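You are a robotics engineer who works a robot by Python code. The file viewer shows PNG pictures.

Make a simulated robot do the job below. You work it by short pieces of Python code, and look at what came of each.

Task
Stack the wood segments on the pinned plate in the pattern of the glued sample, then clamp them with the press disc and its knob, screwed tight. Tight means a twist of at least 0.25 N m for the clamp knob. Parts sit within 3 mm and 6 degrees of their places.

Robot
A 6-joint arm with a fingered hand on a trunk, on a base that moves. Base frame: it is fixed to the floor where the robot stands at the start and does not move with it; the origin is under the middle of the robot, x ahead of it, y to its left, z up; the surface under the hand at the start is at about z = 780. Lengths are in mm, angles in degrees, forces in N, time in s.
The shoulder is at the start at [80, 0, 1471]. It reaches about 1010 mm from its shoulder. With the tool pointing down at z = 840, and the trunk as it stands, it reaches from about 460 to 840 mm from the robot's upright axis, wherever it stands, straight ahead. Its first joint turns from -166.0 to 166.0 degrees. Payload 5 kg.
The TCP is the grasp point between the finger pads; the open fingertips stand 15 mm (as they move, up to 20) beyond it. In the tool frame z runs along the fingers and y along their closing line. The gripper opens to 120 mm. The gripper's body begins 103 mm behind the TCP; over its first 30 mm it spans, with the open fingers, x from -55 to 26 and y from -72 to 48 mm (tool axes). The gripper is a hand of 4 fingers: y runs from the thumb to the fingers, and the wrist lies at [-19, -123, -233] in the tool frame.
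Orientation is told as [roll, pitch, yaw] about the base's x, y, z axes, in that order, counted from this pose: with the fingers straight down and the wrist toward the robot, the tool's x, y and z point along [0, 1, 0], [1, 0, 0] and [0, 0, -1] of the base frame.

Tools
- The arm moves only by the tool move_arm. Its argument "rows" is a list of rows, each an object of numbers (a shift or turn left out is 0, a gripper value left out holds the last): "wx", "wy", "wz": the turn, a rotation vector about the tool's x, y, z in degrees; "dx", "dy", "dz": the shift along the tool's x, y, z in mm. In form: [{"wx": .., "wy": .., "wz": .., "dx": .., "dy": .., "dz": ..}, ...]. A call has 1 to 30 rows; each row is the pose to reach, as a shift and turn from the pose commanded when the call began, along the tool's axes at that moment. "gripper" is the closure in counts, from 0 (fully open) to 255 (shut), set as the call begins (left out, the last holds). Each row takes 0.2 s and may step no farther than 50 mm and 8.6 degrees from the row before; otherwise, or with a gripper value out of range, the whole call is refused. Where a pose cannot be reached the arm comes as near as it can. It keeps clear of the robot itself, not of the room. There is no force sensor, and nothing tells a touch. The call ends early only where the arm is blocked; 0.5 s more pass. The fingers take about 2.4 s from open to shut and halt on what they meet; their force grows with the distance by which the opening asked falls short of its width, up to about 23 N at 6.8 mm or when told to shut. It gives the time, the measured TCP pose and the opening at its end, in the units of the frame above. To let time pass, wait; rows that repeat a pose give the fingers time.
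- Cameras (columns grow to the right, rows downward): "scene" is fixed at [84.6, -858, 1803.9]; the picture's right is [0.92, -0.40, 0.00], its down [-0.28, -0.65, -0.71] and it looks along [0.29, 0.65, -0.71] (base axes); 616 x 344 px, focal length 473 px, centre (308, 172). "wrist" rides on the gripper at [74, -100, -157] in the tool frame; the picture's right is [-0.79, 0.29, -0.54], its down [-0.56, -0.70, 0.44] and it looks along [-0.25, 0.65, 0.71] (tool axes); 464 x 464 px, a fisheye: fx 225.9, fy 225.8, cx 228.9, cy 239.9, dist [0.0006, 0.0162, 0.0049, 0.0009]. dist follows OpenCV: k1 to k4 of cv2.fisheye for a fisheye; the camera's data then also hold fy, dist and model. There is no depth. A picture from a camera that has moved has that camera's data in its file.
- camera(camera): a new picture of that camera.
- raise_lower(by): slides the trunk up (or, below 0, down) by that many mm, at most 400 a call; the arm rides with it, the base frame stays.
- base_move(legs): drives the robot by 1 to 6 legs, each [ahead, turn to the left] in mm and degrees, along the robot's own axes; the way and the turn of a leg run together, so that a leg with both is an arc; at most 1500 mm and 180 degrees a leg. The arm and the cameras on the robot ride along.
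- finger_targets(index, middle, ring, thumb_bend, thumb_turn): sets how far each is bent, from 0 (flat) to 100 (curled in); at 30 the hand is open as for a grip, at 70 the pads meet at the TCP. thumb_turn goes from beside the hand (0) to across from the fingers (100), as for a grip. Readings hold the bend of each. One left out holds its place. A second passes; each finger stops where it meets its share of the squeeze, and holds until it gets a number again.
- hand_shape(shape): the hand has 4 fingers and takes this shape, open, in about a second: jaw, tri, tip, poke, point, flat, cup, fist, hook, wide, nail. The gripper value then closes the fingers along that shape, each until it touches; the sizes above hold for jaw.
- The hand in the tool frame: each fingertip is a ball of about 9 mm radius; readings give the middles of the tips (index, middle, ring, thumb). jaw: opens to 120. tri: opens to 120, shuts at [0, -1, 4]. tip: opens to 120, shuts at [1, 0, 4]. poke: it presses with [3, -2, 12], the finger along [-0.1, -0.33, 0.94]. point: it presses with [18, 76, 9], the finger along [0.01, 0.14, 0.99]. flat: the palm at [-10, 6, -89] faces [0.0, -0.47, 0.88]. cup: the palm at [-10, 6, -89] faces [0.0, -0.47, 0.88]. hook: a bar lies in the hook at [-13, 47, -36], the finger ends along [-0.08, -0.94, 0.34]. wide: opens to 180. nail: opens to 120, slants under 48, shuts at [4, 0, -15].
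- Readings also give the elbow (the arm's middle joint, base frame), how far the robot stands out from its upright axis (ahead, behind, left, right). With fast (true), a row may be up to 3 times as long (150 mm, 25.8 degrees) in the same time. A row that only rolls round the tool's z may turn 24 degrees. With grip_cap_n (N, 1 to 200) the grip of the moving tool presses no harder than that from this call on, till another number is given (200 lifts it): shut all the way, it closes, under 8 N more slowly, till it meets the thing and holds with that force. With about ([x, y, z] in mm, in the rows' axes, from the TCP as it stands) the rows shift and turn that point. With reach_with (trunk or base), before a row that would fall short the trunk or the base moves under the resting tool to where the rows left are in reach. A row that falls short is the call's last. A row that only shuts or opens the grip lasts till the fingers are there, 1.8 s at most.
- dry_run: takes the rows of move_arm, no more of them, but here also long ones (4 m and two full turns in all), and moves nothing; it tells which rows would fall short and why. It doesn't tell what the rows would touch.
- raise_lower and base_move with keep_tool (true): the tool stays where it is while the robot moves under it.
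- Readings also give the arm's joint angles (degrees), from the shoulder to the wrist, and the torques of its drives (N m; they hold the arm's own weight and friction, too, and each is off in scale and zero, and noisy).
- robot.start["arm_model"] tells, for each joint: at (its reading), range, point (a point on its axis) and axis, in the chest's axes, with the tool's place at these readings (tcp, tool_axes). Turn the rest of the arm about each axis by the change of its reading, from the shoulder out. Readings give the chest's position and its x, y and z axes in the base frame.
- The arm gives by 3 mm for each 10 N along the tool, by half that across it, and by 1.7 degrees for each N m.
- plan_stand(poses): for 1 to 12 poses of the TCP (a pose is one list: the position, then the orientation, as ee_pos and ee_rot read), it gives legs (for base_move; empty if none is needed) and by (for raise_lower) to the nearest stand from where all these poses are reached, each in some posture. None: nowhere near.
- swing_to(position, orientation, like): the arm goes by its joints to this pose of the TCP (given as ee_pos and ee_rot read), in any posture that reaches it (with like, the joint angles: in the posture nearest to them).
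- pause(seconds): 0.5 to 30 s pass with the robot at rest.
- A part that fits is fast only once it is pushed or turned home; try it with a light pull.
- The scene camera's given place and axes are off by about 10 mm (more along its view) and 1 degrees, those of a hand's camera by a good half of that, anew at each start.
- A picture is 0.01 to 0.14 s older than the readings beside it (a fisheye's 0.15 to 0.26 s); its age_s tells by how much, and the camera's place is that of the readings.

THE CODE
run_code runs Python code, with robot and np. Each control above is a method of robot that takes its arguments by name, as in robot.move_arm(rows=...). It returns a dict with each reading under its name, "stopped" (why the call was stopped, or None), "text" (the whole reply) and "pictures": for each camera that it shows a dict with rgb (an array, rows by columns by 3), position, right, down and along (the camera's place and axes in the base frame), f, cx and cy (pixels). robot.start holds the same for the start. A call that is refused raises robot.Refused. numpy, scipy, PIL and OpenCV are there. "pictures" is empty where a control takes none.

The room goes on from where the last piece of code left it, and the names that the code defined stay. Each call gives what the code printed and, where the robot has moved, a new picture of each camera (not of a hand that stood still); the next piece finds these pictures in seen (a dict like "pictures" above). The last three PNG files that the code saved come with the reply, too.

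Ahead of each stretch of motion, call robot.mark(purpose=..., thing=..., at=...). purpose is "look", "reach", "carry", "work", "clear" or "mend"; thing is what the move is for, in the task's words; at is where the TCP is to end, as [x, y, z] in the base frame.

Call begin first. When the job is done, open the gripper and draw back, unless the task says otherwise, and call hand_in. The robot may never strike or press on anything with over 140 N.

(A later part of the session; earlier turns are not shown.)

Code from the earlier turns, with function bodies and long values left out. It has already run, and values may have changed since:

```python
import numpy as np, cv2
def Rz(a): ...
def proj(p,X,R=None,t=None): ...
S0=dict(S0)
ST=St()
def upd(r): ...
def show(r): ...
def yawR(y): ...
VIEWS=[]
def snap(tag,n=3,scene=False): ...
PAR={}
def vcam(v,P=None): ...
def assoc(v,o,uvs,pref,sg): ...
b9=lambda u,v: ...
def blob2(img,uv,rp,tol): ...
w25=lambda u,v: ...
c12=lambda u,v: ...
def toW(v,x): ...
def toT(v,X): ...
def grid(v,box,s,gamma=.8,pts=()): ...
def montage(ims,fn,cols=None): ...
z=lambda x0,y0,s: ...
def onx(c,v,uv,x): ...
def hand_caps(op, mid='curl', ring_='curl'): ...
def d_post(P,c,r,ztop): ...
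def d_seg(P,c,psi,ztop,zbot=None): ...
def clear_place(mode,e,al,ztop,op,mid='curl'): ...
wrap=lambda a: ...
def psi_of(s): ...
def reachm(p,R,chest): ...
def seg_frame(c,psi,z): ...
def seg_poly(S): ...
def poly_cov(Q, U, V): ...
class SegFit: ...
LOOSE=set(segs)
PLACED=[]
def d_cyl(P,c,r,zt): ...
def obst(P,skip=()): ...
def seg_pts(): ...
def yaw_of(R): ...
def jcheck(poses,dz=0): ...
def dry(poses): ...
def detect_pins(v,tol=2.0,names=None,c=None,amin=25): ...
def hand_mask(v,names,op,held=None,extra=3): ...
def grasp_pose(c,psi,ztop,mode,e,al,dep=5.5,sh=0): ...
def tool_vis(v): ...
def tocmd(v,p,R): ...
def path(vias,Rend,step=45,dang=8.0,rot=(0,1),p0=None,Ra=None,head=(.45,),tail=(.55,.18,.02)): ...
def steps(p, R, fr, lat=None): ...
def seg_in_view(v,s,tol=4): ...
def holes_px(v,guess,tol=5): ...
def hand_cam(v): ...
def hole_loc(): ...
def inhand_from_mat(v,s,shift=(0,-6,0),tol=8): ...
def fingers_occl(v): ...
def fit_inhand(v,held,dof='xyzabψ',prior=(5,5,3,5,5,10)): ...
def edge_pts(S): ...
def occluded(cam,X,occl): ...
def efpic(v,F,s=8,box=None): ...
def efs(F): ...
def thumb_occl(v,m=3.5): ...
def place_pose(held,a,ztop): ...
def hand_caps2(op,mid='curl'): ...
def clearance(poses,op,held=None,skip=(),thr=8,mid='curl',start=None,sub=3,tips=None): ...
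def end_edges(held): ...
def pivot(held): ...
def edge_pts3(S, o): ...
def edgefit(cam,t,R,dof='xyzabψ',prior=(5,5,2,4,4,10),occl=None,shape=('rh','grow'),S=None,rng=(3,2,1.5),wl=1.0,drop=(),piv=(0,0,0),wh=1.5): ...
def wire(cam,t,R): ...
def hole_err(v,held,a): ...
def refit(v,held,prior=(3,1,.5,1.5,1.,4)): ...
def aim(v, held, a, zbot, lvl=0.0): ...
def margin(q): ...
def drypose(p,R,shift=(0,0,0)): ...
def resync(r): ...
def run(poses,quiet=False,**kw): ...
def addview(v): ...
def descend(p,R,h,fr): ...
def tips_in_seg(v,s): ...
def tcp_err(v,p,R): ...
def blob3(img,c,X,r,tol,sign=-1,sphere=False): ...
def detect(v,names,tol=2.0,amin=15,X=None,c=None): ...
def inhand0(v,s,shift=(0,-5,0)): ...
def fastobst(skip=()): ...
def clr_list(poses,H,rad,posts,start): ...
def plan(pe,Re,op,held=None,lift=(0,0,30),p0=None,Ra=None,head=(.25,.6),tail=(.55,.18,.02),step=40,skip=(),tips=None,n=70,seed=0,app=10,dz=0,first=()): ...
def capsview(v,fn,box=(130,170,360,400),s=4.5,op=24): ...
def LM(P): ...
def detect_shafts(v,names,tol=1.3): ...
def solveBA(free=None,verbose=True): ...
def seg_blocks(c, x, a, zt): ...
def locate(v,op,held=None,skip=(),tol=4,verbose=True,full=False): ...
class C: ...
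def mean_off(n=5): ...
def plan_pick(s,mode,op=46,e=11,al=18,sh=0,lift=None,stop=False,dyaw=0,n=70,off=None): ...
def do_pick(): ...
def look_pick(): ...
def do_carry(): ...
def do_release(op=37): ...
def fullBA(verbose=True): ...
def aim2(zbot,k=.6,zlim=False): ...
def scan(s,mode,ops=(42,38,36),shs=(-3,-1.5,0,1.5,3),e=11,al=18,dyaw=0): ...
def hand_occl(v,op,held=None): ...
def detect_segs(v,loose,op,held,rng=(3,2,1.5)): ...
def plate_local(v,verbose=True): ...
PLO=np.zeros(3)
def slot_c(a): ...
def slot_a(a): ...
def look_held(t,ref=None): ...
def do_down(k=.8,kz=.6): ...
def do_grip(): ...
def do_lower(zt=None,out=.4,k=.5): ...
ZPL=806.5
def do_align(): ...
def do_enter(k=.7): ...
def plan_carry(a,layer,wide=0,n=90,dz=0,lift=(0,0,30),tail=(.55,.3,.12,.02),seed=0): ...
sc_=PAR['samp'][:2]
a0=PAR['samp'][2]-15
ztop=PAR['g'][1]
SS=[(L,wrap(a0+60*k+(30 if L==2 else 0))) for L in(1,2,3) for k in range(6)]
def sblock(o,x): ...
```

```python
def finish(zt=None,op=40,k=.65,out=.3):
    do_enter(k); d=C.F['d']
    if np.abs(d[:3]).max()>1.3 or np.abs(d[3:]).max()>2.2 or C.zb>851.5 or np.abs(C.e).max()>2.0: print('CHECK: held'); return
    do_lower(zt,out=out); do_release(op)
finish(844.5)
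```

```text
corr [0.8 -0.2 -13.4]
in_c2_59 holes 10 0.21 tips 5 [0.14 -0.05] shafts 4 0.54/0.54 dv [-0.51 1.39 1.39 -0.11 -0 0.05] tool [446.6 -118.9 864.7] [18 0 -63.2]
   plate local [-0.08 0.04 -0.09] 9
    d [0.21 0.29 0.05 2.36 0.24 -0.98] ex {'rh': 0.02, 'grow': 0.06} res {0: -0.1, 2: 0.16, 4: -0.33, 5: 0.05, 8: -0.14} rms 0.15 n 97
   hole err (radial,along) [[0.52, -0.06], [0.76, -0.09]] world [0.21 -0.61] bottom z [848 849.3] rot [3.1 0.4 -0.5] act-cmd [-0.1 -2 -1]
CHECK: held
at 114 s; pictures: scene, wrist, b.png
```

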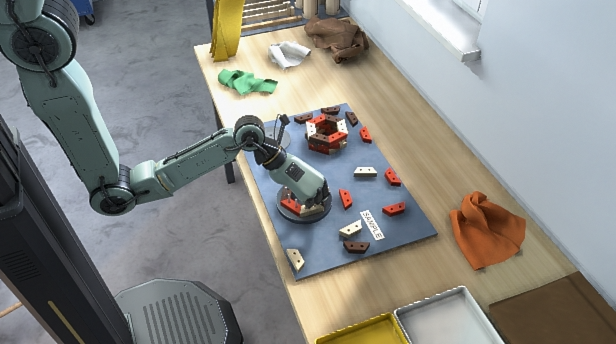

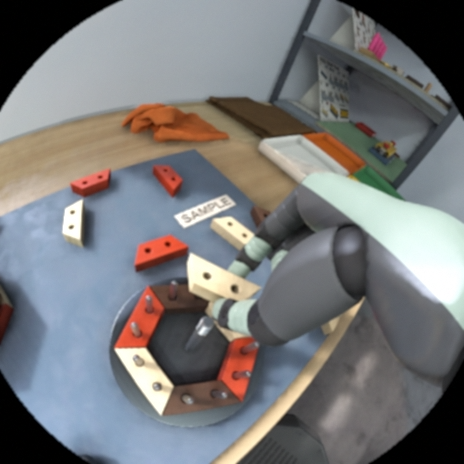

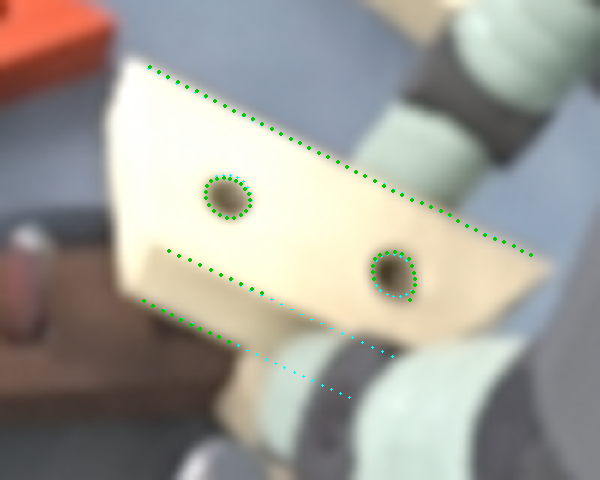

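```python
do_lower(846,out=0)
```

```text
dn_c2_60 holes 9 0.21 tips 6 [0.04 -0.12] shafts 4 0.14/0.25 dv [0.16 -1.22 0.94 0.15 -0.06 0.04] tool [447.2 -118.7 842.8] [18 0.1 -63.2]
   hole err (radial,along) [[0.5, 0.65], [0.73, 0.61]] world [0.83 -0.28] bottom z [826.1 827.4] rot [3.1 0.5 -0.5] act-cmd [0.6 -2 -2.2]
at 116 s; pictures: scene, wrist, b.png
```

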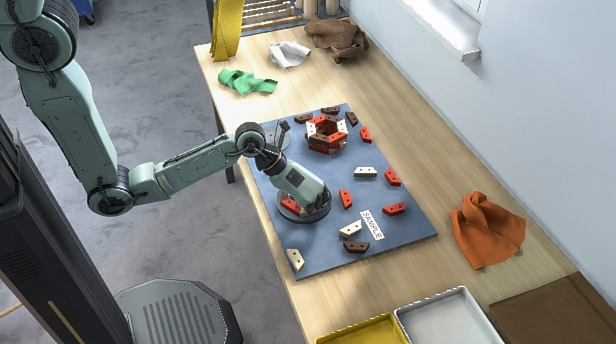

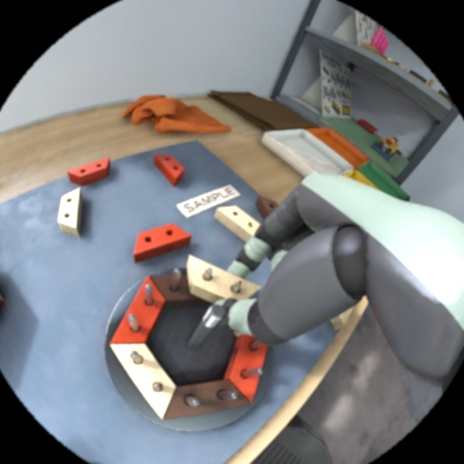

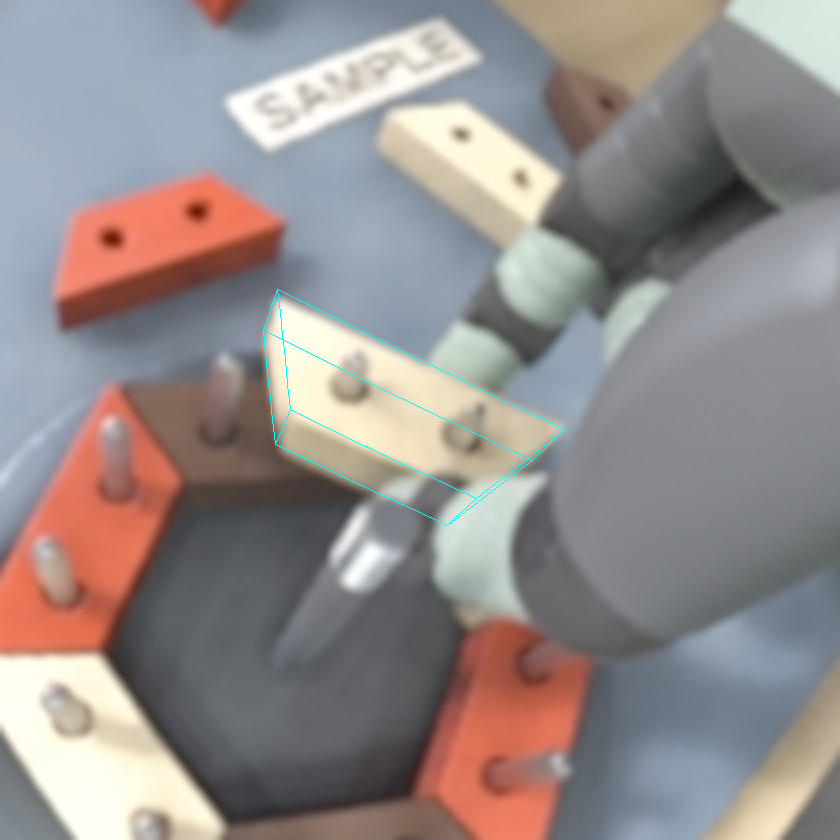

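```python
do_release(42); PLO[:]=0
scan('b6','T',ops=(42,38),shs=(-1.5,0),e=10); scan('b1','F',ops=(42,38),shs=(-3,-1.5,0),e=11.5); scan('b1','T',ops=(38,),shs=(0,1.5,3),e=10); scan('b3','F',ops=(42,38),shs=(0,1.5),e=11.5); scan('b2','T',ops=(42,),shs=(0,),e=10); scan('r5','F',ops=(42,),shs=(0,1.5),e=11.5);scan('r1','T',ops=(42,),shs=(0,),e=10)
for bx in(-30,0,20,40,60):
    s='base %d:'%bx
    for dz in(-100,-75,-50,-25,0):
        ch=np.array([bx,0,1470+dz]); f=lambda c,a,zs_:min(reachm(*grasp_pose(c,a,zt,'T',10,18),ch)[0] for zt in zs_)
        s+=' | tr %d b2 %d b6 %d s-4 %d s26 %d'%(dz,f(PAR['b2'],psi_of('b2'),(808,850)),f(PAR['b6'],psi_of('b6'),(808,850)),f(slot_c(-4),-4,(842,895)),f(slot_c(26),26,(860,895)))
    print(s)
```

```text
t 117.4 pos [448.6, -117.4, 845.4] rot [17.9, 0.0, -63.2] cmd [446.6 -116.7 845] [17.9 0.1 -63.5] open 43.1 stop None
   tips [[0.0, 29.4, 4.8], [-11.2, -5.0, -56.0], [-33.1, -7.7, -65.9], [0.2, -30.9, 4.3]] q [8.1, -5.5, 0.0, 114.3, -21.5, -74.2, 60.5] chest z 1396.6
rel_c2_61 holes 9 0.17 tips 5 [0.22 0.01] shafts 6 0.18/0.21 dv [0.4 -0.74 0.61 0.03 -0.13 0] tool [447.6 -117.7 842.7] [18.1 0 -63.2]
b6 42 -1.5:b6=7.7 c5=7.4 | 0:b6=7.6 c5=6.3
b6 38 -1.5:b6=5.7 c5=8.4 | 0:b6=5.6 c5=7.4
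b1 42 -3:sample=3.4 b1=6.2 | -1.5:sample=1.9 b1=7.7 | 0:sample=0.4 b1=7.6
b1 38 -3:b1=4.3 sample=4.0 | -1.5:sample=2.5 b1=5.8 | 0:sample=1.1 b1=5.6
b1 38 0:sample=-2.0 b1=5.5 | 1.5:b1=4.0 sample=-0.7 | 3:b1=2.6 sample=0.7
b3 42 0:b3=7.5 sample=5.2 | 1.5:b3=6.1 sample=6.1
b3 38 0:b3=5.5 sample=5.7 | 1.5:b3=4.1 sample=6.6
b2 42 0:b2=7.6
r5 42 0:placed=7.4 r5=7.6 plate=4.0 | 1.5:placed=8.3 r5=6.1 plate=5.2
r1 42 0:r1=7.5
base -30: | tr -100 b2 -99 b6 0 s-4 21 s26 11 | tr -75 b2 -99 b6 4 s-4 20 s26 14 | tr -50 b2 -99 b6 -99 s-4 19 s26 17 | tr -25 b2 -99 b6 -99 s-4 18 s26 20 | tr 0 b2 -99 b6 -99 s-4 18 s26 23
base 0: | tr -100 b2 -99 b6 -3 s-4 15 s26 9 | tr -75 b2 -99 b6 0 s-4 14 s26 12 | tr -50 b2 -99 b6 4 s-4 13 s26 15 | tr -25 b2 -99 b6 8 s-4 13 s26 18 | tr 0 b2 -99 b6 -99 s-4 13 s26 21
base 20: | tr -100 b2 21 b6 -5 s-4 12 s26 7 | tr -75 b2 -99 b6 -2 s-4 10 s26 11 | tr -50 b2 -99 b6 1 s-4 10 s26 14 | tr -25 b2 -99 b6 5 s-4 9 s26 17 | tr 0 b2 -99 b6 -99 s-4 9 s26 20
base 40: | tr -100 b2 25 b6 -8 s-4 8 s26 6 | tr -75 b2 27 b6 -4 s-4 7 s26 9 | tr -50 b2 -99 b6 -1 s-4 6 s26 13 | tr -25 b2 -99 b6 2 s-4 6 s26 16 | tr 0 b2 -99 b6 7 s-4 6 s26 19
base 60: | tr -100 b2 22 b6 -10 s-4 5 s26 5 | tr -75 b2 26 b6 -7 s-4 3 s26 8 | tr -50 b2 29 b6 -3 s-4 3 s26 11 | tr -25 b2 -99 b6 0 s-4 2 s26 15 | tr 0 b2 -99 b6 4 s-4 2 s26 16
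at 117 s; pictures: scene, wrist, c.png
```

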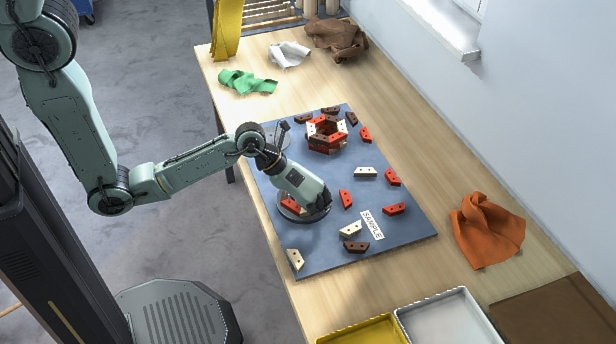

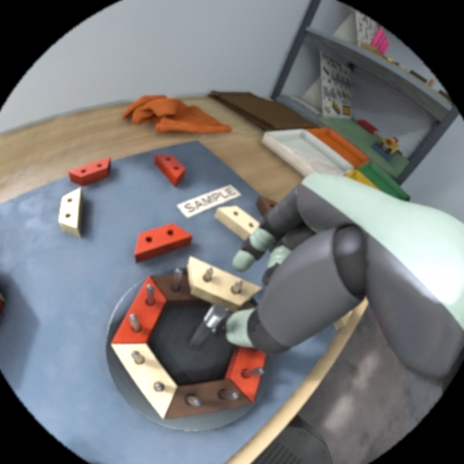

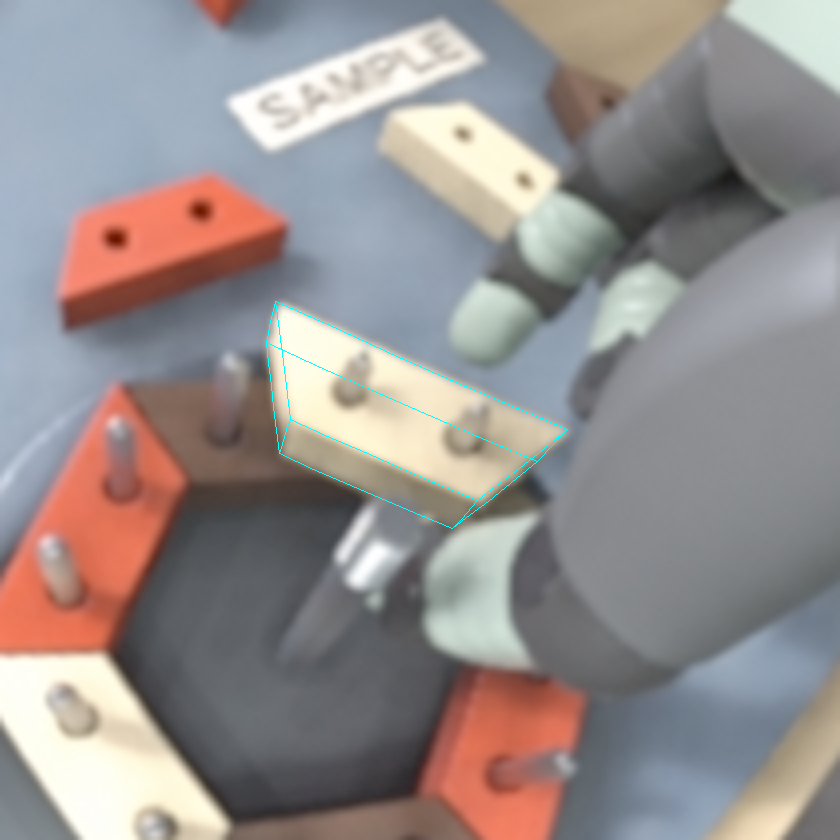

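```python
plan_pick('c6','F',op=42,e=11.5,al=18,off=mean_off(12)); print([x[0].round().tolist() for x in C.ps]); do_pick()
```

```text
plan rows 13 clear [6 7 9 15 19 24 41 58 68 80 26 20 16] joints (np.float64(14.5), 5, np.float64(13.4), array([55, 6, 99, 40, -94, -43]))
   at grasp {'c6': (7.6, 'th', 2)} rows 20 (np.float64(14.5), 5, np.float64(13.4), array([55, 5, 96, 40, -91, -46])) every row is in reach
[[445.0, -118.0, 851.0], [444.0, -118.0, 865.0], [444.0, -118.0, 879.0], [438.0, -123.0, 888.0], [422.0, -137.0, 888.0], [408.0, -151.0, 888.0], [396.0, -168.0, 884.0], [385.0, -185.0, 877.0], [376.0, -201.0, 868.0], [366.0, -217.0, 858.0], [357.0, -232.0, 847.0], [348.0, -242.0, 839.0], [342.0, -250.0, 832.0], [342.0, -250.0, 826.0], [342.0, -250.0, 820.0], [342.0, -250.0, 815.0], [342.0, -250.0, 811.0], [342.0, -250.0, 809.0], [342.0, -250.0, 808.0], [342.0, -250.0, 808.0]]
t 121.7 pos [342.7, -250.1, 806.8] rot [18.1, -0.1, 1.0] cmd [341.6 -249.7 807.6] [18 -0.1 0.9] open 43.1 stop None
   tips [[0.4, 30.6, 3.7], [-10.6, -4.8, -55.9], [-33.1, -7.7, -65.9], [0.2, -30.9, 4.3]] q [55.0, 5.5, 0.0, 95.6, 39.7, -91.0, -45.6] chest z 1396.6
at_c6_62 holes 7 0.11 tips 1 [-0.14 -0.04] shafts 17 0.06/0.12 dv [-1.96 -0.08 1.13 -0.08 0.08 0.09] tool [341.6 -250.6 806.9] [18.1 0 1]
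   {} [[-30.8, 11.5, -5.0], [30.7, 11.3, -5.6]] tcp err (x,y,up) [0.4 -0.5 -0] rot [0.1 0 -0.1]
at 122 s; pictures: scene, wrist
```

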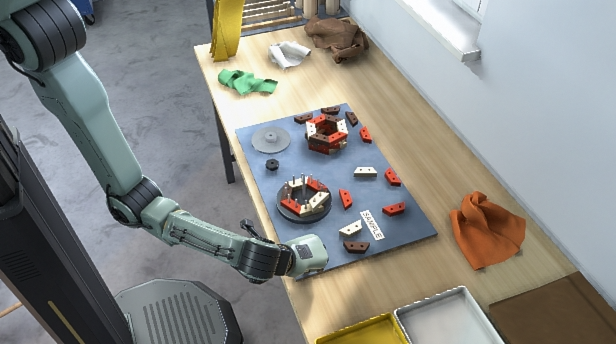

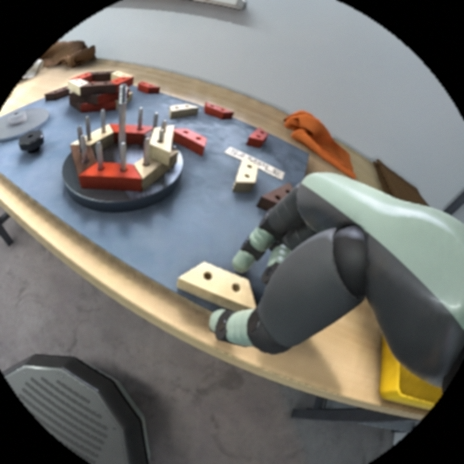

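```python
do_grip(); plan_carry(116,2,wide=1.5,n=120); print([x[0].round().tolist() for x in C.ps])
```

```text
t 123.2 pos [344.2, -250.6, 808.4] rot [18.0, -0.3, 1.0] cmd [341.6 -249.7 807.6] [18 -0.1 0.9] open 15.8 stop None
   tips [[1.1, 18.6, 5.7], [-10.6, -4.8, -55.9], [-33.1, -7.7, -65.9], [0.2, -22.8, 4.8]] q [55.0, 5.6, 0.0, 95.7, 39.8, -91.0, -45.6] chest z 1396.7
grip_c6_63 holes 5 0.10 tips 1 [-0.15 -0.05] shafts 20 0.00/0.06 dv [-2.6 0 -0.2 -0.03 0.15 0.03] tool [342 -251.2 807.5] [18 -0.1 1]
   dz -0.6
   hole dist 25.10 turn 2.9 in hand [13.5 0.5 3] 
    planar d [-0.32 0.25 0 0 0 -0.01] ex {'rh': 0.01, 'grow': 0.07} res {0: 0.09, 1: -0.36, 2: -0.17, 3: 0.23, 4: -0.03, 5: -0.02, 6: 0.12} rms 0.17 n 129 
    free d [-0.03 0.13 -0.03 2.43 0.36 -1.27] ex {'rh': 0.0, 'grow': 0.08} res {0: 0.14, 1: -0.29, 2: -0.19, 3: 0.15, 4: -0.03, 5: -0.02, 6: -0.02} rms 0.15 n 130
   plan rows 14 clear [73 81 84 68 48 33 32 31 23 22 19 13 9 8] joints (np.float64(4.0), 7, np.float64(16.3), array([-10, -10, 125, -32, -89, 76]))
   every row is in reach
   down [(872, {}), (848, {}), (842.5, {'pins': (2.3, 'mid', 0), 'placed': (3.4, 'ix', 0)})]
[[342.0, -250.0, 818.0], [342.0, -250.0, 837.0], [350.0, -237.0, 862.0], [360.0, -215.0, 880.0], [365.0, -188.0, 892.0], [368.0, -159.0, 902.0], [370.0, -130.0, 909.0], [372.0, -101.0, 915.0], [376.0, -71.0, 919.0], [386.0, -45.0, 912.0], [395.0, -36.0, 898.0], [401.0, -31.0, 888.0], [403.0, -29.0, 885.0], [403.0, -29.0, 884.0]]
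at 123 s; pictures: scene, wrist, a.png
```

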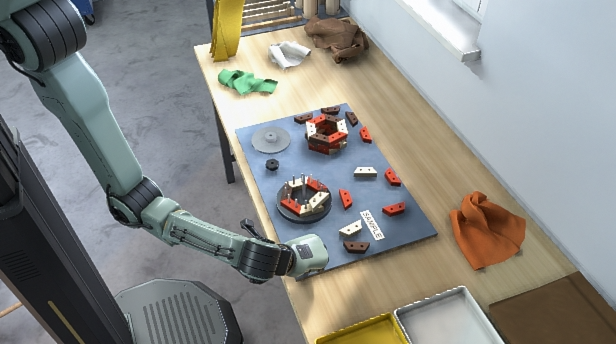

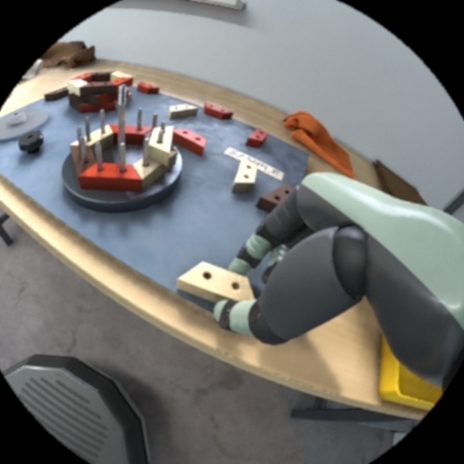

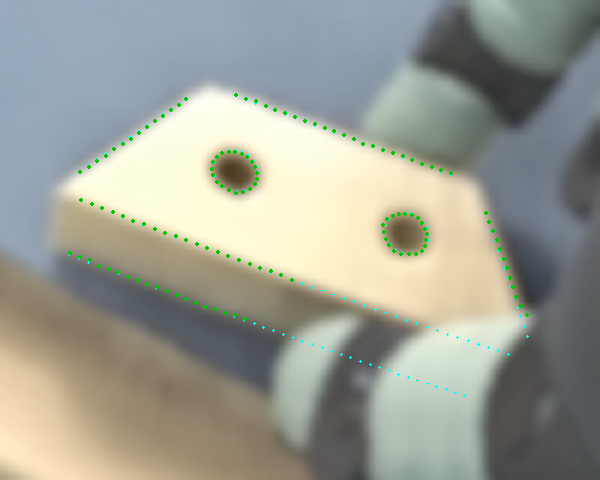

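```python
def refit(v,held,prior=(3,1,.5,1.5,1.,4)):
    hc=hand_cam(v); Hh=held[0]+hole_loc()@held[1].T
    # coarse sideways shift from the two holes first
    px=np.array([blob2(v['rgb'],proj(hc,h),4.3,7)[0] for h in Hh]); d=(px-proj(hc,Hh)); J=proj(hc,Hh.mean(0)+held[1][:,0])-proj(hc,Hh.mean(0)); k=d.mean(0)@J/(J@J)
    if abs(k)>1.2 and np.linalg.norm(d[0]-d[1])<4: print('    shifted',round(k,1)); held=(held[0]+k*held[1][:,0],held[1])
    F=edgefit(hc,*held,occl=thumb_occl(v,5),piv=pivot(held),prior=prior); print('   ',efs(F)); return (F['t'],F['R']),F
do_carry(); do_align(); efpic(C.V,C.F,6).save('a.png')
```

```text
t 126.5 pos [404.5, -31.1, 883.6] rot [18.0, 0.0, -67.0] cmd [403.2 -29 883.8] [18 -0.1 -67.5] open 13.7 stop None
   tips [[1.7, 16.3, 5.6], [-11.3, -2.7, -69.9], [-32.7, -4.8, -78.3], [0.2, -21.8, 4.6]] q [-9.6, -9.6, 0.0, 125.0, -31.9, -89.0, 75.5] chest z 1396.6
pp_c6_64 holes 15 0.12 tips 2 [0.81 -0.19] shafts 8 0.27/0.29 dv [0.78 0.38 0.36 -0 0.19 0.03] tool [402.6 -30.9 884.1] [17.9 0.1 -67.1]
   plate local [-0.22 0.17 -0.06] 10
    shifted 3.0
    d [-0.31 -0.77 -0.06 0.42 0.57 0.47] ex {'rh': 0.07, 'grow': 0.1} res {0: 0.01, 1: -0.13, 2: -0.18, 3: 0.06, 4: 0.04, 5: -0.08, 6: 0.08} rms 0.13 n 125
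   hole err (radial,along) [[2.6, 1.93], [2.27, 1.93]] world [-2.79 1.36] bottom z [867.1 867.4] rot [0.5 0.4 0.7] act-cmd [-0.6 -2 0.2]
   corr [2.7 -1.2 -5.8]
pp2_c6_65 holes 13 0.16 tips 2 [0.74 -0.34] shafts 6 0.28/0.28 dv [0.93 1.23 0.63 0.17 0.04 -0.04] tool [405.8 -32.1 877.8] [17.9 0 -68]
   plate local [-0.28 0.21 0] 8
    shifted 2.8
    d [-0.13 -0.94 -0 0.25 0.58 -0.22] ex {'rh': 0.0, 'grow': 0.05} res {0: 0.07, 1: -0.1, 2: -0.19, 3: -0.0, 4: 0.05, 5: -0.06, 6: 0.17} rms 0.16 n 127
   hole err (radial,along) [[-0.65, -0.68], [-0.26, -0.69]] world [0.82 -0.11] bottom z [861 861.1] rot [0.3 0.4 -0.9] act-cmd [-0.2 -2 -0.3]
at 127 s; pictures: scene, wrist, a.png
```

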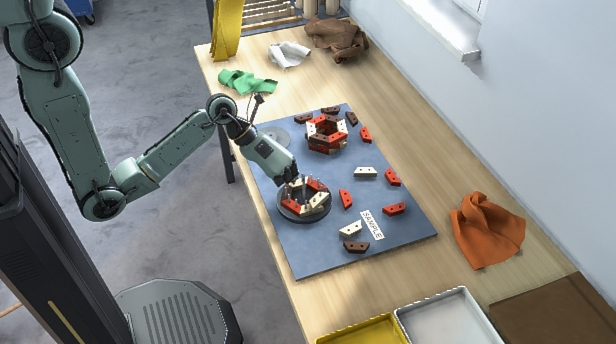

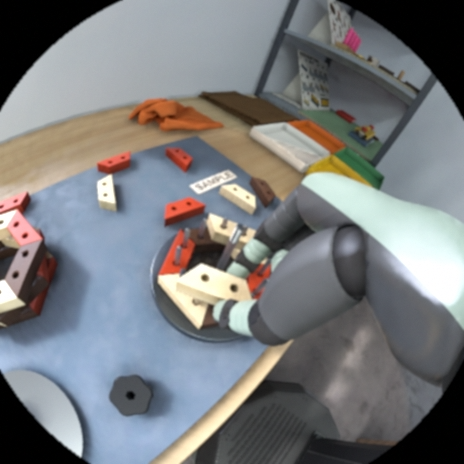

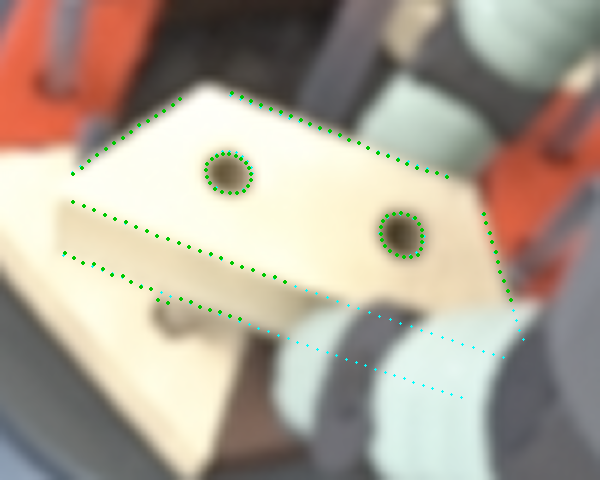

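```python
finish(845.5,op=42)
```

```text
corr [-0.6 -0.1 -13.1]
in_c6_66 holes 13 0.19 tips 2 [0.67 -0.21] shafts 6 0.33/0.33 dv [1.03 0.51 2.13 -0.04 0.09 -0.04] tool [405.2 -31 865.8] [18 0 -67.5]
   plate local [-0.18 0.17 -0.03] 8
    d [-0.29 0.16 0.01 -0 0.83 0.21] ex {'rh': 0.03, 'grow': 0.1} res {0: 0.03, 1: -0.19, 2: -0.21, 3: 0.1, 4: -0.11, 5: 0.09, 6: 0.03} rms 0.18 n 127
   hole err (radial,along) [[0.48, -0.42], [0.57, -0.42]] world [0.15 0.66] bottom z [849 849.2] rot [0.3 1.3 -0.2] act-cmd [-0.1 -0.8 0.8]
dn_c6_67 holes 12 0.16 tips 2 [0.84 -0.3] shafts 11 0.18/0.18 dv [0.87 1.15 1.49 0.08 0.06 0.05] tool [405.1 -32.2 842.3] [17.9 0.1 -67.5]
   hole err (radial,along) [[-0.46, 0.24], [-0.41, 0.24]] world [-0.03 -0.49] bottom z [825.6 825.7] rot [0.3 1.2 -0.1] act-cmd [-0.2 -1.7 -1.1]
t 132.1 pos [406.0, -32.5, 842.6] rot [18.0, 0.0, -67.5] cmd [405.2 -30.5 843.4] [18 -0.1 -67.4] open 43.1 stop None
   tips [[0.0, 31.1, 5.0], [-11.0, -4.8, -56.2], [-33.3, -9.1, -66.0], [0.1, -31.4, 4.3]] q [-9.2, -10.9, 0.0, 119.0, -32.2, -82.8, 79.4] chest z 1396.6
rel_c6_68 holes 12 0.17 tips 3 [0.7 -0.1] shafts 7 0.32/0.32 dv [0.85 1.32 1.35 0.05 0.04 0.05] tool [405.2 -32 842.4] [18 0 -67.5]
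at 132 s; pictures: scene, wrist, b.png, c.png
```

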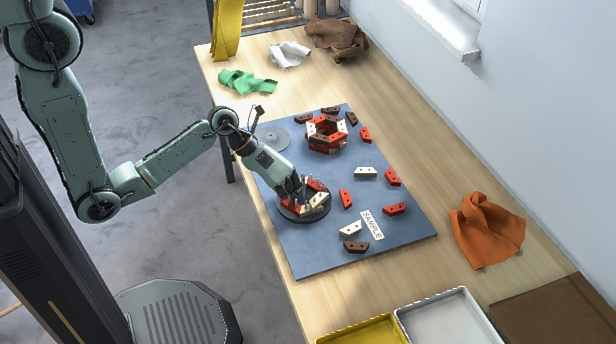

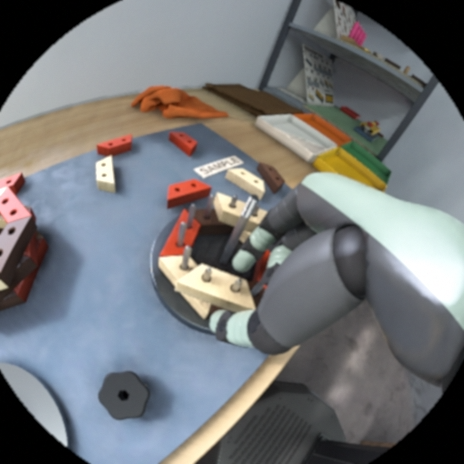

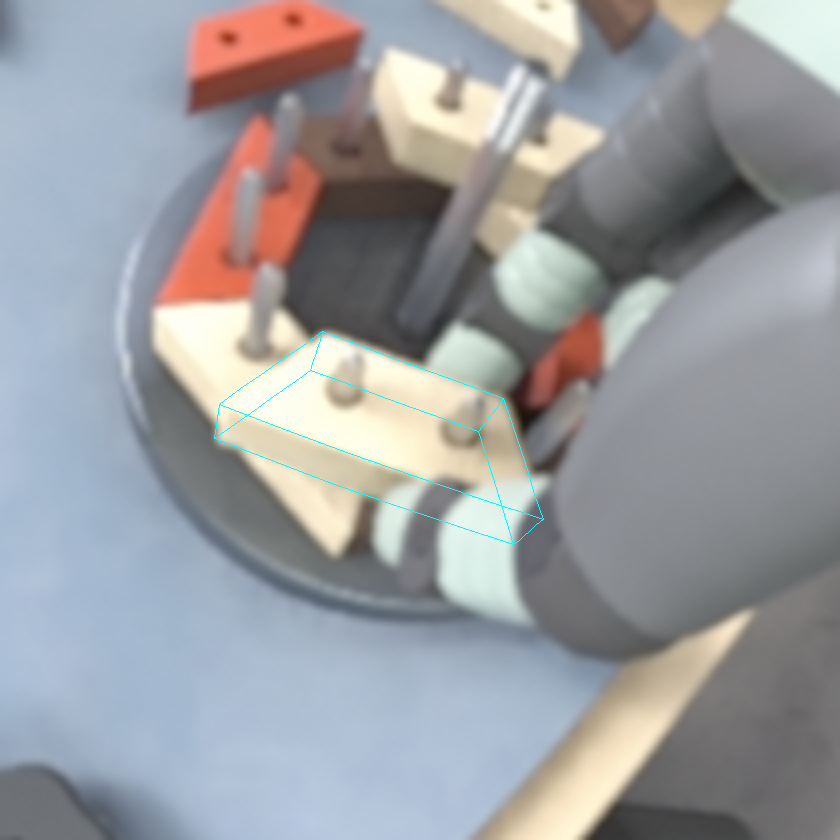

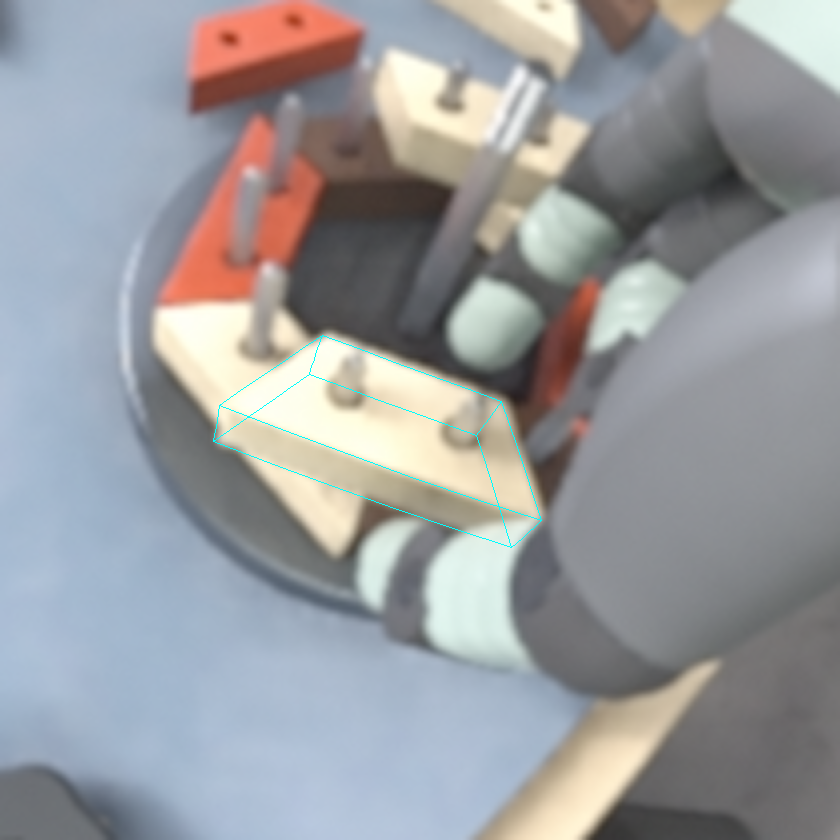

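```python
PLO[:]=0; fullBA(False); print(PAR['pl'],PAR['g'])
d,Q=mean_off(12); plan_pick('b3','F',op=42,e=11.5,al=18,sh=.7,off=(d+[0,0,.7],Q),n=110); print([x[0].round().tolist() for x in C.ps]); do_pick()
```

```text
[438.32 -67.64 10.73 856.96 808.24 901.07] [808.52 844.56 25.37]
   plan rows 17 clear [5 8 8 14 22 36 48 71 90 9999 9999 9999 34 27 21 14 10] joints (np.float64(8.9), 0, np.float64(12.8), array([-10, 39, 48, 5, -47, 21]))
   at grasp {'b3': (6.9, 'th', 2), 'sample': (5.7, 'th', 2)} rows 24 (np.float64(8.9), 0, np.float64(12.8), array([-10, 40, 41, 5, -41, 20])) every row is in reach
[[403.0, -31.0, 849.0], [402.0, -32.0, 863.0], [402.0, -32.0, 885.0], [391.0, -27.0, 909.0], [402.0, 0.0, 914.0], [430.0, 25.0, 912.0], [459.0, 48.0, 910.0], [489.0, 70.0, 908.0], [520.0, 92.0, 906.0], [551.0, 113.0, 903.0], [582.0, 133.0, 900.0], [615.0, 153.0, 896.0], [650.0, 172.0, 891.0], [686.0, 188.0, 884.0], [717.0, 189.0, 864.0], [727.0, 182.0, 843.0], [731.0, 177.0, 833.0], [731.0, 177.0, 827.0], [731.0, 177.0, 821.0], [731.0, 177.0, 816.0], [731.0, 177.0, 812.0], [731.0, 177.0, 810.0], [731.0, 177.0, 809.0], [731.0, 177.0, 809.0]]
t 137.0 pos [730.6, 179.2, 808.3] rot [17.9, -0.1, -7.6] cmd [731.2 177.4 808.6] [18 -0.1 -7.5] open 43.1 stop None
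   tips [[0.0, 31.1, 5.0], [-10.4, -3.6, -55.7], [-32.9, -8.2, -65.8], [0.1, -31.4, 4.3]] q [-9.7, 40.4, 0.0, 41.3, 5.1, -41.2, 20.7] chest z 1396.7
at_b3_69 holes 6 0.14 tips 0  shafts 0 0.00/0.00 dv [2.15 -1.09 -0.08 0.01 -0.06 -0.21] tool [732.5 176.8 807] [18 -0.1 -7.7]
   {} [[-33.5, 10.9, -6.2], [29.0, 10.6, -5.6]] tcp err (x,y,up) [1.1 1 0.1] rot [0 -0.1 -0.4]
at 137 s; pictures: scene, wrist
```

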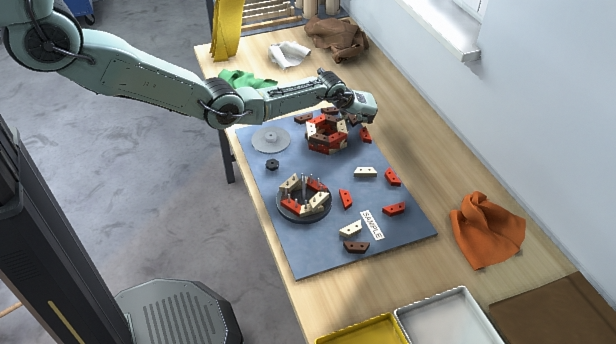

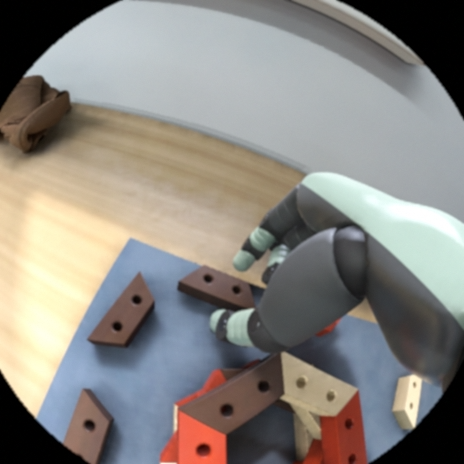

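```python
def do_grip():
    s=C.s; t0=ST.r['time_s']; r=run([(ST.cp,ST.cR)],gripper=255,grip_cap_n=14); dt=r['time_s']-t0
    if dt<1.55: r=robot.pause(seconds=float(max(.5,round(1.5-dt,1)))); upd(r); show(r)
    C.V=snap('grip_%s_%d'%(s,len(VIEWS))); locate(C.V,24,skip=(s,))
    va=VIEWS[-2]; dz=tool_vis(va)[0][2]-tool_vis(C.V)[0][2]; PAR['v_'+C.V['tag']][2]+=.6*dz; print('   dz',round(dz,2))
    C.held,F=inhand0(C.V,s,(0,-2,0)); C.im=efpic(C.V,F,6); C.im.save('a.png')
do_grip(); plan_carry(176,2,wide=1.5,n=150,lift=(1,0,35)); print([x[0].round().tolist() for x in C.ps])
```

```text
t 139.1 pos [730.5, 179.0, 807.4] rot [17.9, -0.1, -7.6] cmd [731.2 177.4 808.6] [18 -0.1 -7.5] open 20.6 stop None
   tips [[1.7, 17.9, 4.7], [-10.8, -4.0, -62.2], [-32.2, -8.1, -71.1], [1.0, -20.4, 2.4]] q [-9.7, 40.4, 0.0, 41.2, 5.0, -41.2, 20.7] chest z 1396.6
grip_b3_70 holes 4 0.09 tips 0  shafts 0 0.00/0.00 dv [1.2 -0.01 -0.02 0.13 -0.01 -0.09] tool [732.1 176.6 806.7] [18.2 -0 -7.7]
   dz 0.32
   hole dist 25.37 turn 2.6 in hand [11.8 -0.6 2.2] 
    planar d [-0.43 0.47 0 0 0 0.02] ex {'rh': 0.32, 'grow': -0.21} res {0: -0.04, 1: 0.01, 2: 0.05, 3: 0.1, 4: -0.01, 5: 0.06, 6: 0.05} rms 0.12 n 119 
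    free d [-0.05 0.01 -0.07 0.04 0.14 -0.01] ex {'rh': 0.32, 'grow': -0.21} res {0: -0.03, 1: -0.01, 2: 0.06, 3: 0.08, 4: -0.01, 5: 0.07, 6: 0.02} rms 0.12 n 119
   plan rows 18 clear [8 15 21 20 30 39 45 107 76 64 43 28 26 22 10 6 6 6] joints (np.float64(15.1), 17, np.float64(12.4), array([29, -7, 122, 27, -84, -11]))
   every row is in reach
   down [(872, {}), (848, {'pins': (4.2, 'ring', 0)}), (842.5, {'pins': (0.5, 'ring', 0), 'placed': (4.7, 'ix', 0)})]
[[732.0, 177.0, 819.0], [732.0, 177.0, 843.0], [715.0, 161.0, 870.0], [689.0, 139.0, 886.0], [661.0, 116.0, 896.0], [629.0, 95.0, 903.0], [597.0, 76.0, 908.0], [565.0, 57.0, 913.0], [532.0, 38.0, 917.0], [499.0, 19.0, 920.0], [466.0, 0.0, 923.0], [434.0, -20.0, 926.0], [403.0, -41.0, 929.0], [387.0, -68.0, 922.0], [388.0, -73.0, 900.0], [389.0, -75.0, 889.0], [390.0, -76.0, 884.0], [390.0, -76.0, 883.0]]
at 139 s; pictures: scene, wrist, a.png
```

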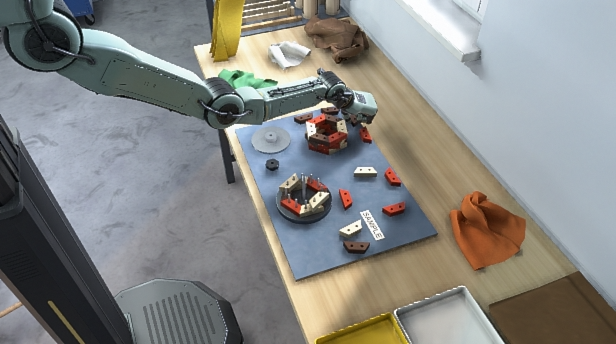

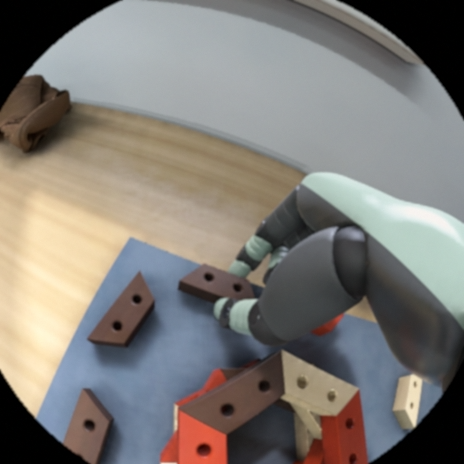

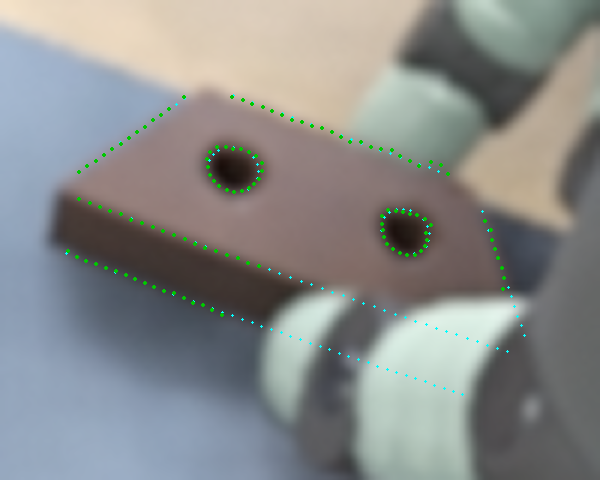

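```python
plan_carry(176,2,wide=2,n=150,lift=(1,0,35),tail=(.65,.45,.28,.12,.02)); do_carry(); do_align(); efpic(C.V,C.F,6).save('a.png')
```

```text
plan rows 18 clear [8 15 21 20 32 39 43 102 71 46 39 28 22 21 12 8 6 6] joints (np.float64(15.1), 15, np.float64(13.6), array([29, -7, 122, 27, -84, -11]))
   every row is in reach
   down [(872, {}), (848, {'pins': (4.2, 'ring', 0)}), (842.5, {'pins': (0.5, 'ring', 0), 'placed': (4.7, 'ix', 0)})]
t 143.0 pos [391.0, -77.2, 879.9] rot [18.2, 0.1, -7.4] cmd [389.8 -76.6 883.1] [18.2 -0.1 -7.2] open 18.9 stop None
   tips [[1.6, 18.4, 5.2], [-11.4, -2.0, -70.1], [-32.9, -4.3, -77.9], [0.7, -20.9, 3.7]] q [28.8, -7.0, 0.0, 122.1, 27.1, -84.2, -10.7] chest z 1396.6
pp_b3_71 holes 15 0.13 tips 1 [-0.61 0.37] shafts 12 -0.01/0.06 dv [-1.25 0.53 1.72 0.05 0.01 -0.06] tool [389.1 -76.6 882.6] [18.3 0.1 -7.3]
   plate local [0.28 -0.01 -0.06] 13
    d [0.04 -0.5 -0.16 -0.05 0.19 -0.9] ex {'rh': 0.16, 'grow': -0.33} res {0: 0.04, 1: 0.02, 2: -0.1, 3: 0.37, 4: -0.03, 5: 0.1, 6: 0.12} rms 0.13 n 114
   hole err (radial,along) [[1.04, 0.24], [1.43, 0.24]] world [-1.25 -0.14] bottom z [866.1 866] rot [-0.2 0.1 -0.9] act-cmd [-0.7 -0 -0.5]
   corr [1.4 0.1 -4.8]
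pp2_b3_72 holes 16 0.10 tips 2 [0.07 0.08] shafts 10 0.02/0.10 dv [0.85 0.78 -0.59 0.04 0.11 -0.03] tool [391.1 -77.7 877.2] [18.1 0.1 -6.4]
   plate local [0.1 -0 -0.07] 12
    d [-0.18 -0.81 -0.01 -0.15 -0.46 -2.18] ex {'rh': 0.16, 'grow': -0.27} res {0: 0.09, 1: -0.04, 2: -0.04, 3: 0.21, 4: -0.09, 5: 0.06, 6: -0.27} rms 0.13 n 114
   hole err (radial,along) [[-1.37, 0.87], [-0.79, 0.87]] world [1.01 -0.95] bottom z [860.8 860.8] rot [-0.1 -0.6 -1.3] act-cmd [-0.1 -1.2 -1.1]
at 144 s; pictures: scene, wrist, a.png
```

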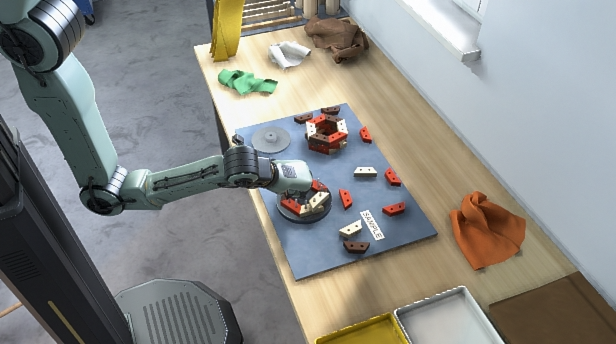

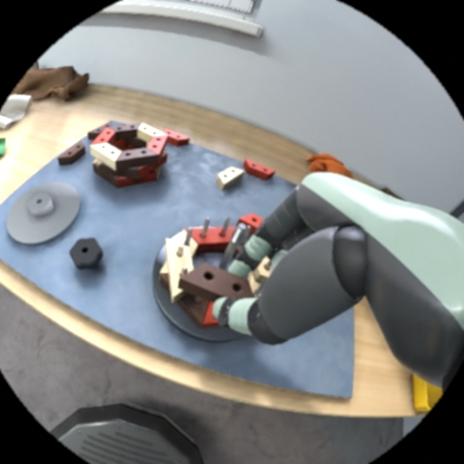

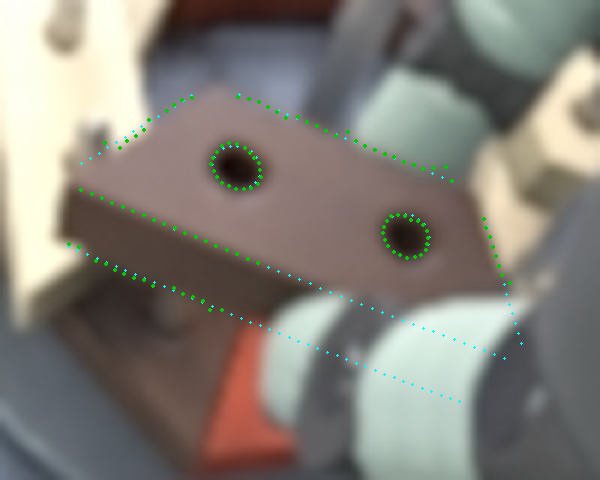

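```python
finish(847,op=42,k=.6)
```

```text
corr [-0.5 0.5 -12.8]
in_b3_73 holes 15 0.12 tips 2 [0.05 0.42] shafts 9 -0.00/0.06 dv [-1.26 0.24 -1.58 -0.01 0.04 0.07] tool [390.7 -77.2 863.9] [18.2 0 -4.9]
   plate local [0.33 0.03 0] 11
    d [-0.01 0.29 -0.05 -0.46 -0.04 0.33] ex {'rh': 0.18, 'grow': -0.32} res {0: 0.01, 1: 0.01, 2: -0.19, 3: 0.4, 4: -0.09, 5: 0.04, 6: -0.26} rms 0.18 n 117
   hole err (radial,along) [[0.05, 0.6], [-0.17, 0.6]] world [0.02 -0.61] bottom z [847.7 847.5] rot [-0.6 -0.6 0.5] act-cmd [-0 -1.2 -1.6]
dn_b3_74 holes 11 0.13 tips 4 [0.29 0.12] shafts 11 0.07/0.07 dv [-0.37 -0.08 0.55 0.02 0.06 0.03] tool [390.7 -76.9 846.3] [18.2 -0 -5]
   hole err (radial,along) [[0.01, 0.25], [-0.18, 0.25]] world [0.07 -0.26] bottom z [830.1 829.8] rot [-0.6 -0.5 0.4] act-cmd [0.2 -1.2 -0.6]
t 148.5 pos [392.2, -76.6, 846.9] rot [18.1, -0.1, -4.9] cmd [390.5 -75.7 846.9] [18.2 -0.1 -5.1] open 39.1 stop None
   tips [[0.3, 30.6, 4.2], [-11.9, -3.9, -56.4], [-33.1, -8.1, -64.6], [0.3, -31.3, 4.8]] q [29.3, -7.5, 0.0, 116.5, 28.8, -79.9, -16.0] chest z 1396.6
rel_b3_75 holes 11 0.16 tips 5 [0.13 0.23] shafts 11 0.07/0.07 dv [-0.71 -0.05 -0.52 0 0.08 0.01] tool [390.5 -77 845.3] [18.1 -0 -5]
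at 149 s; pictures: scene, wrist, b.png, c.png
```

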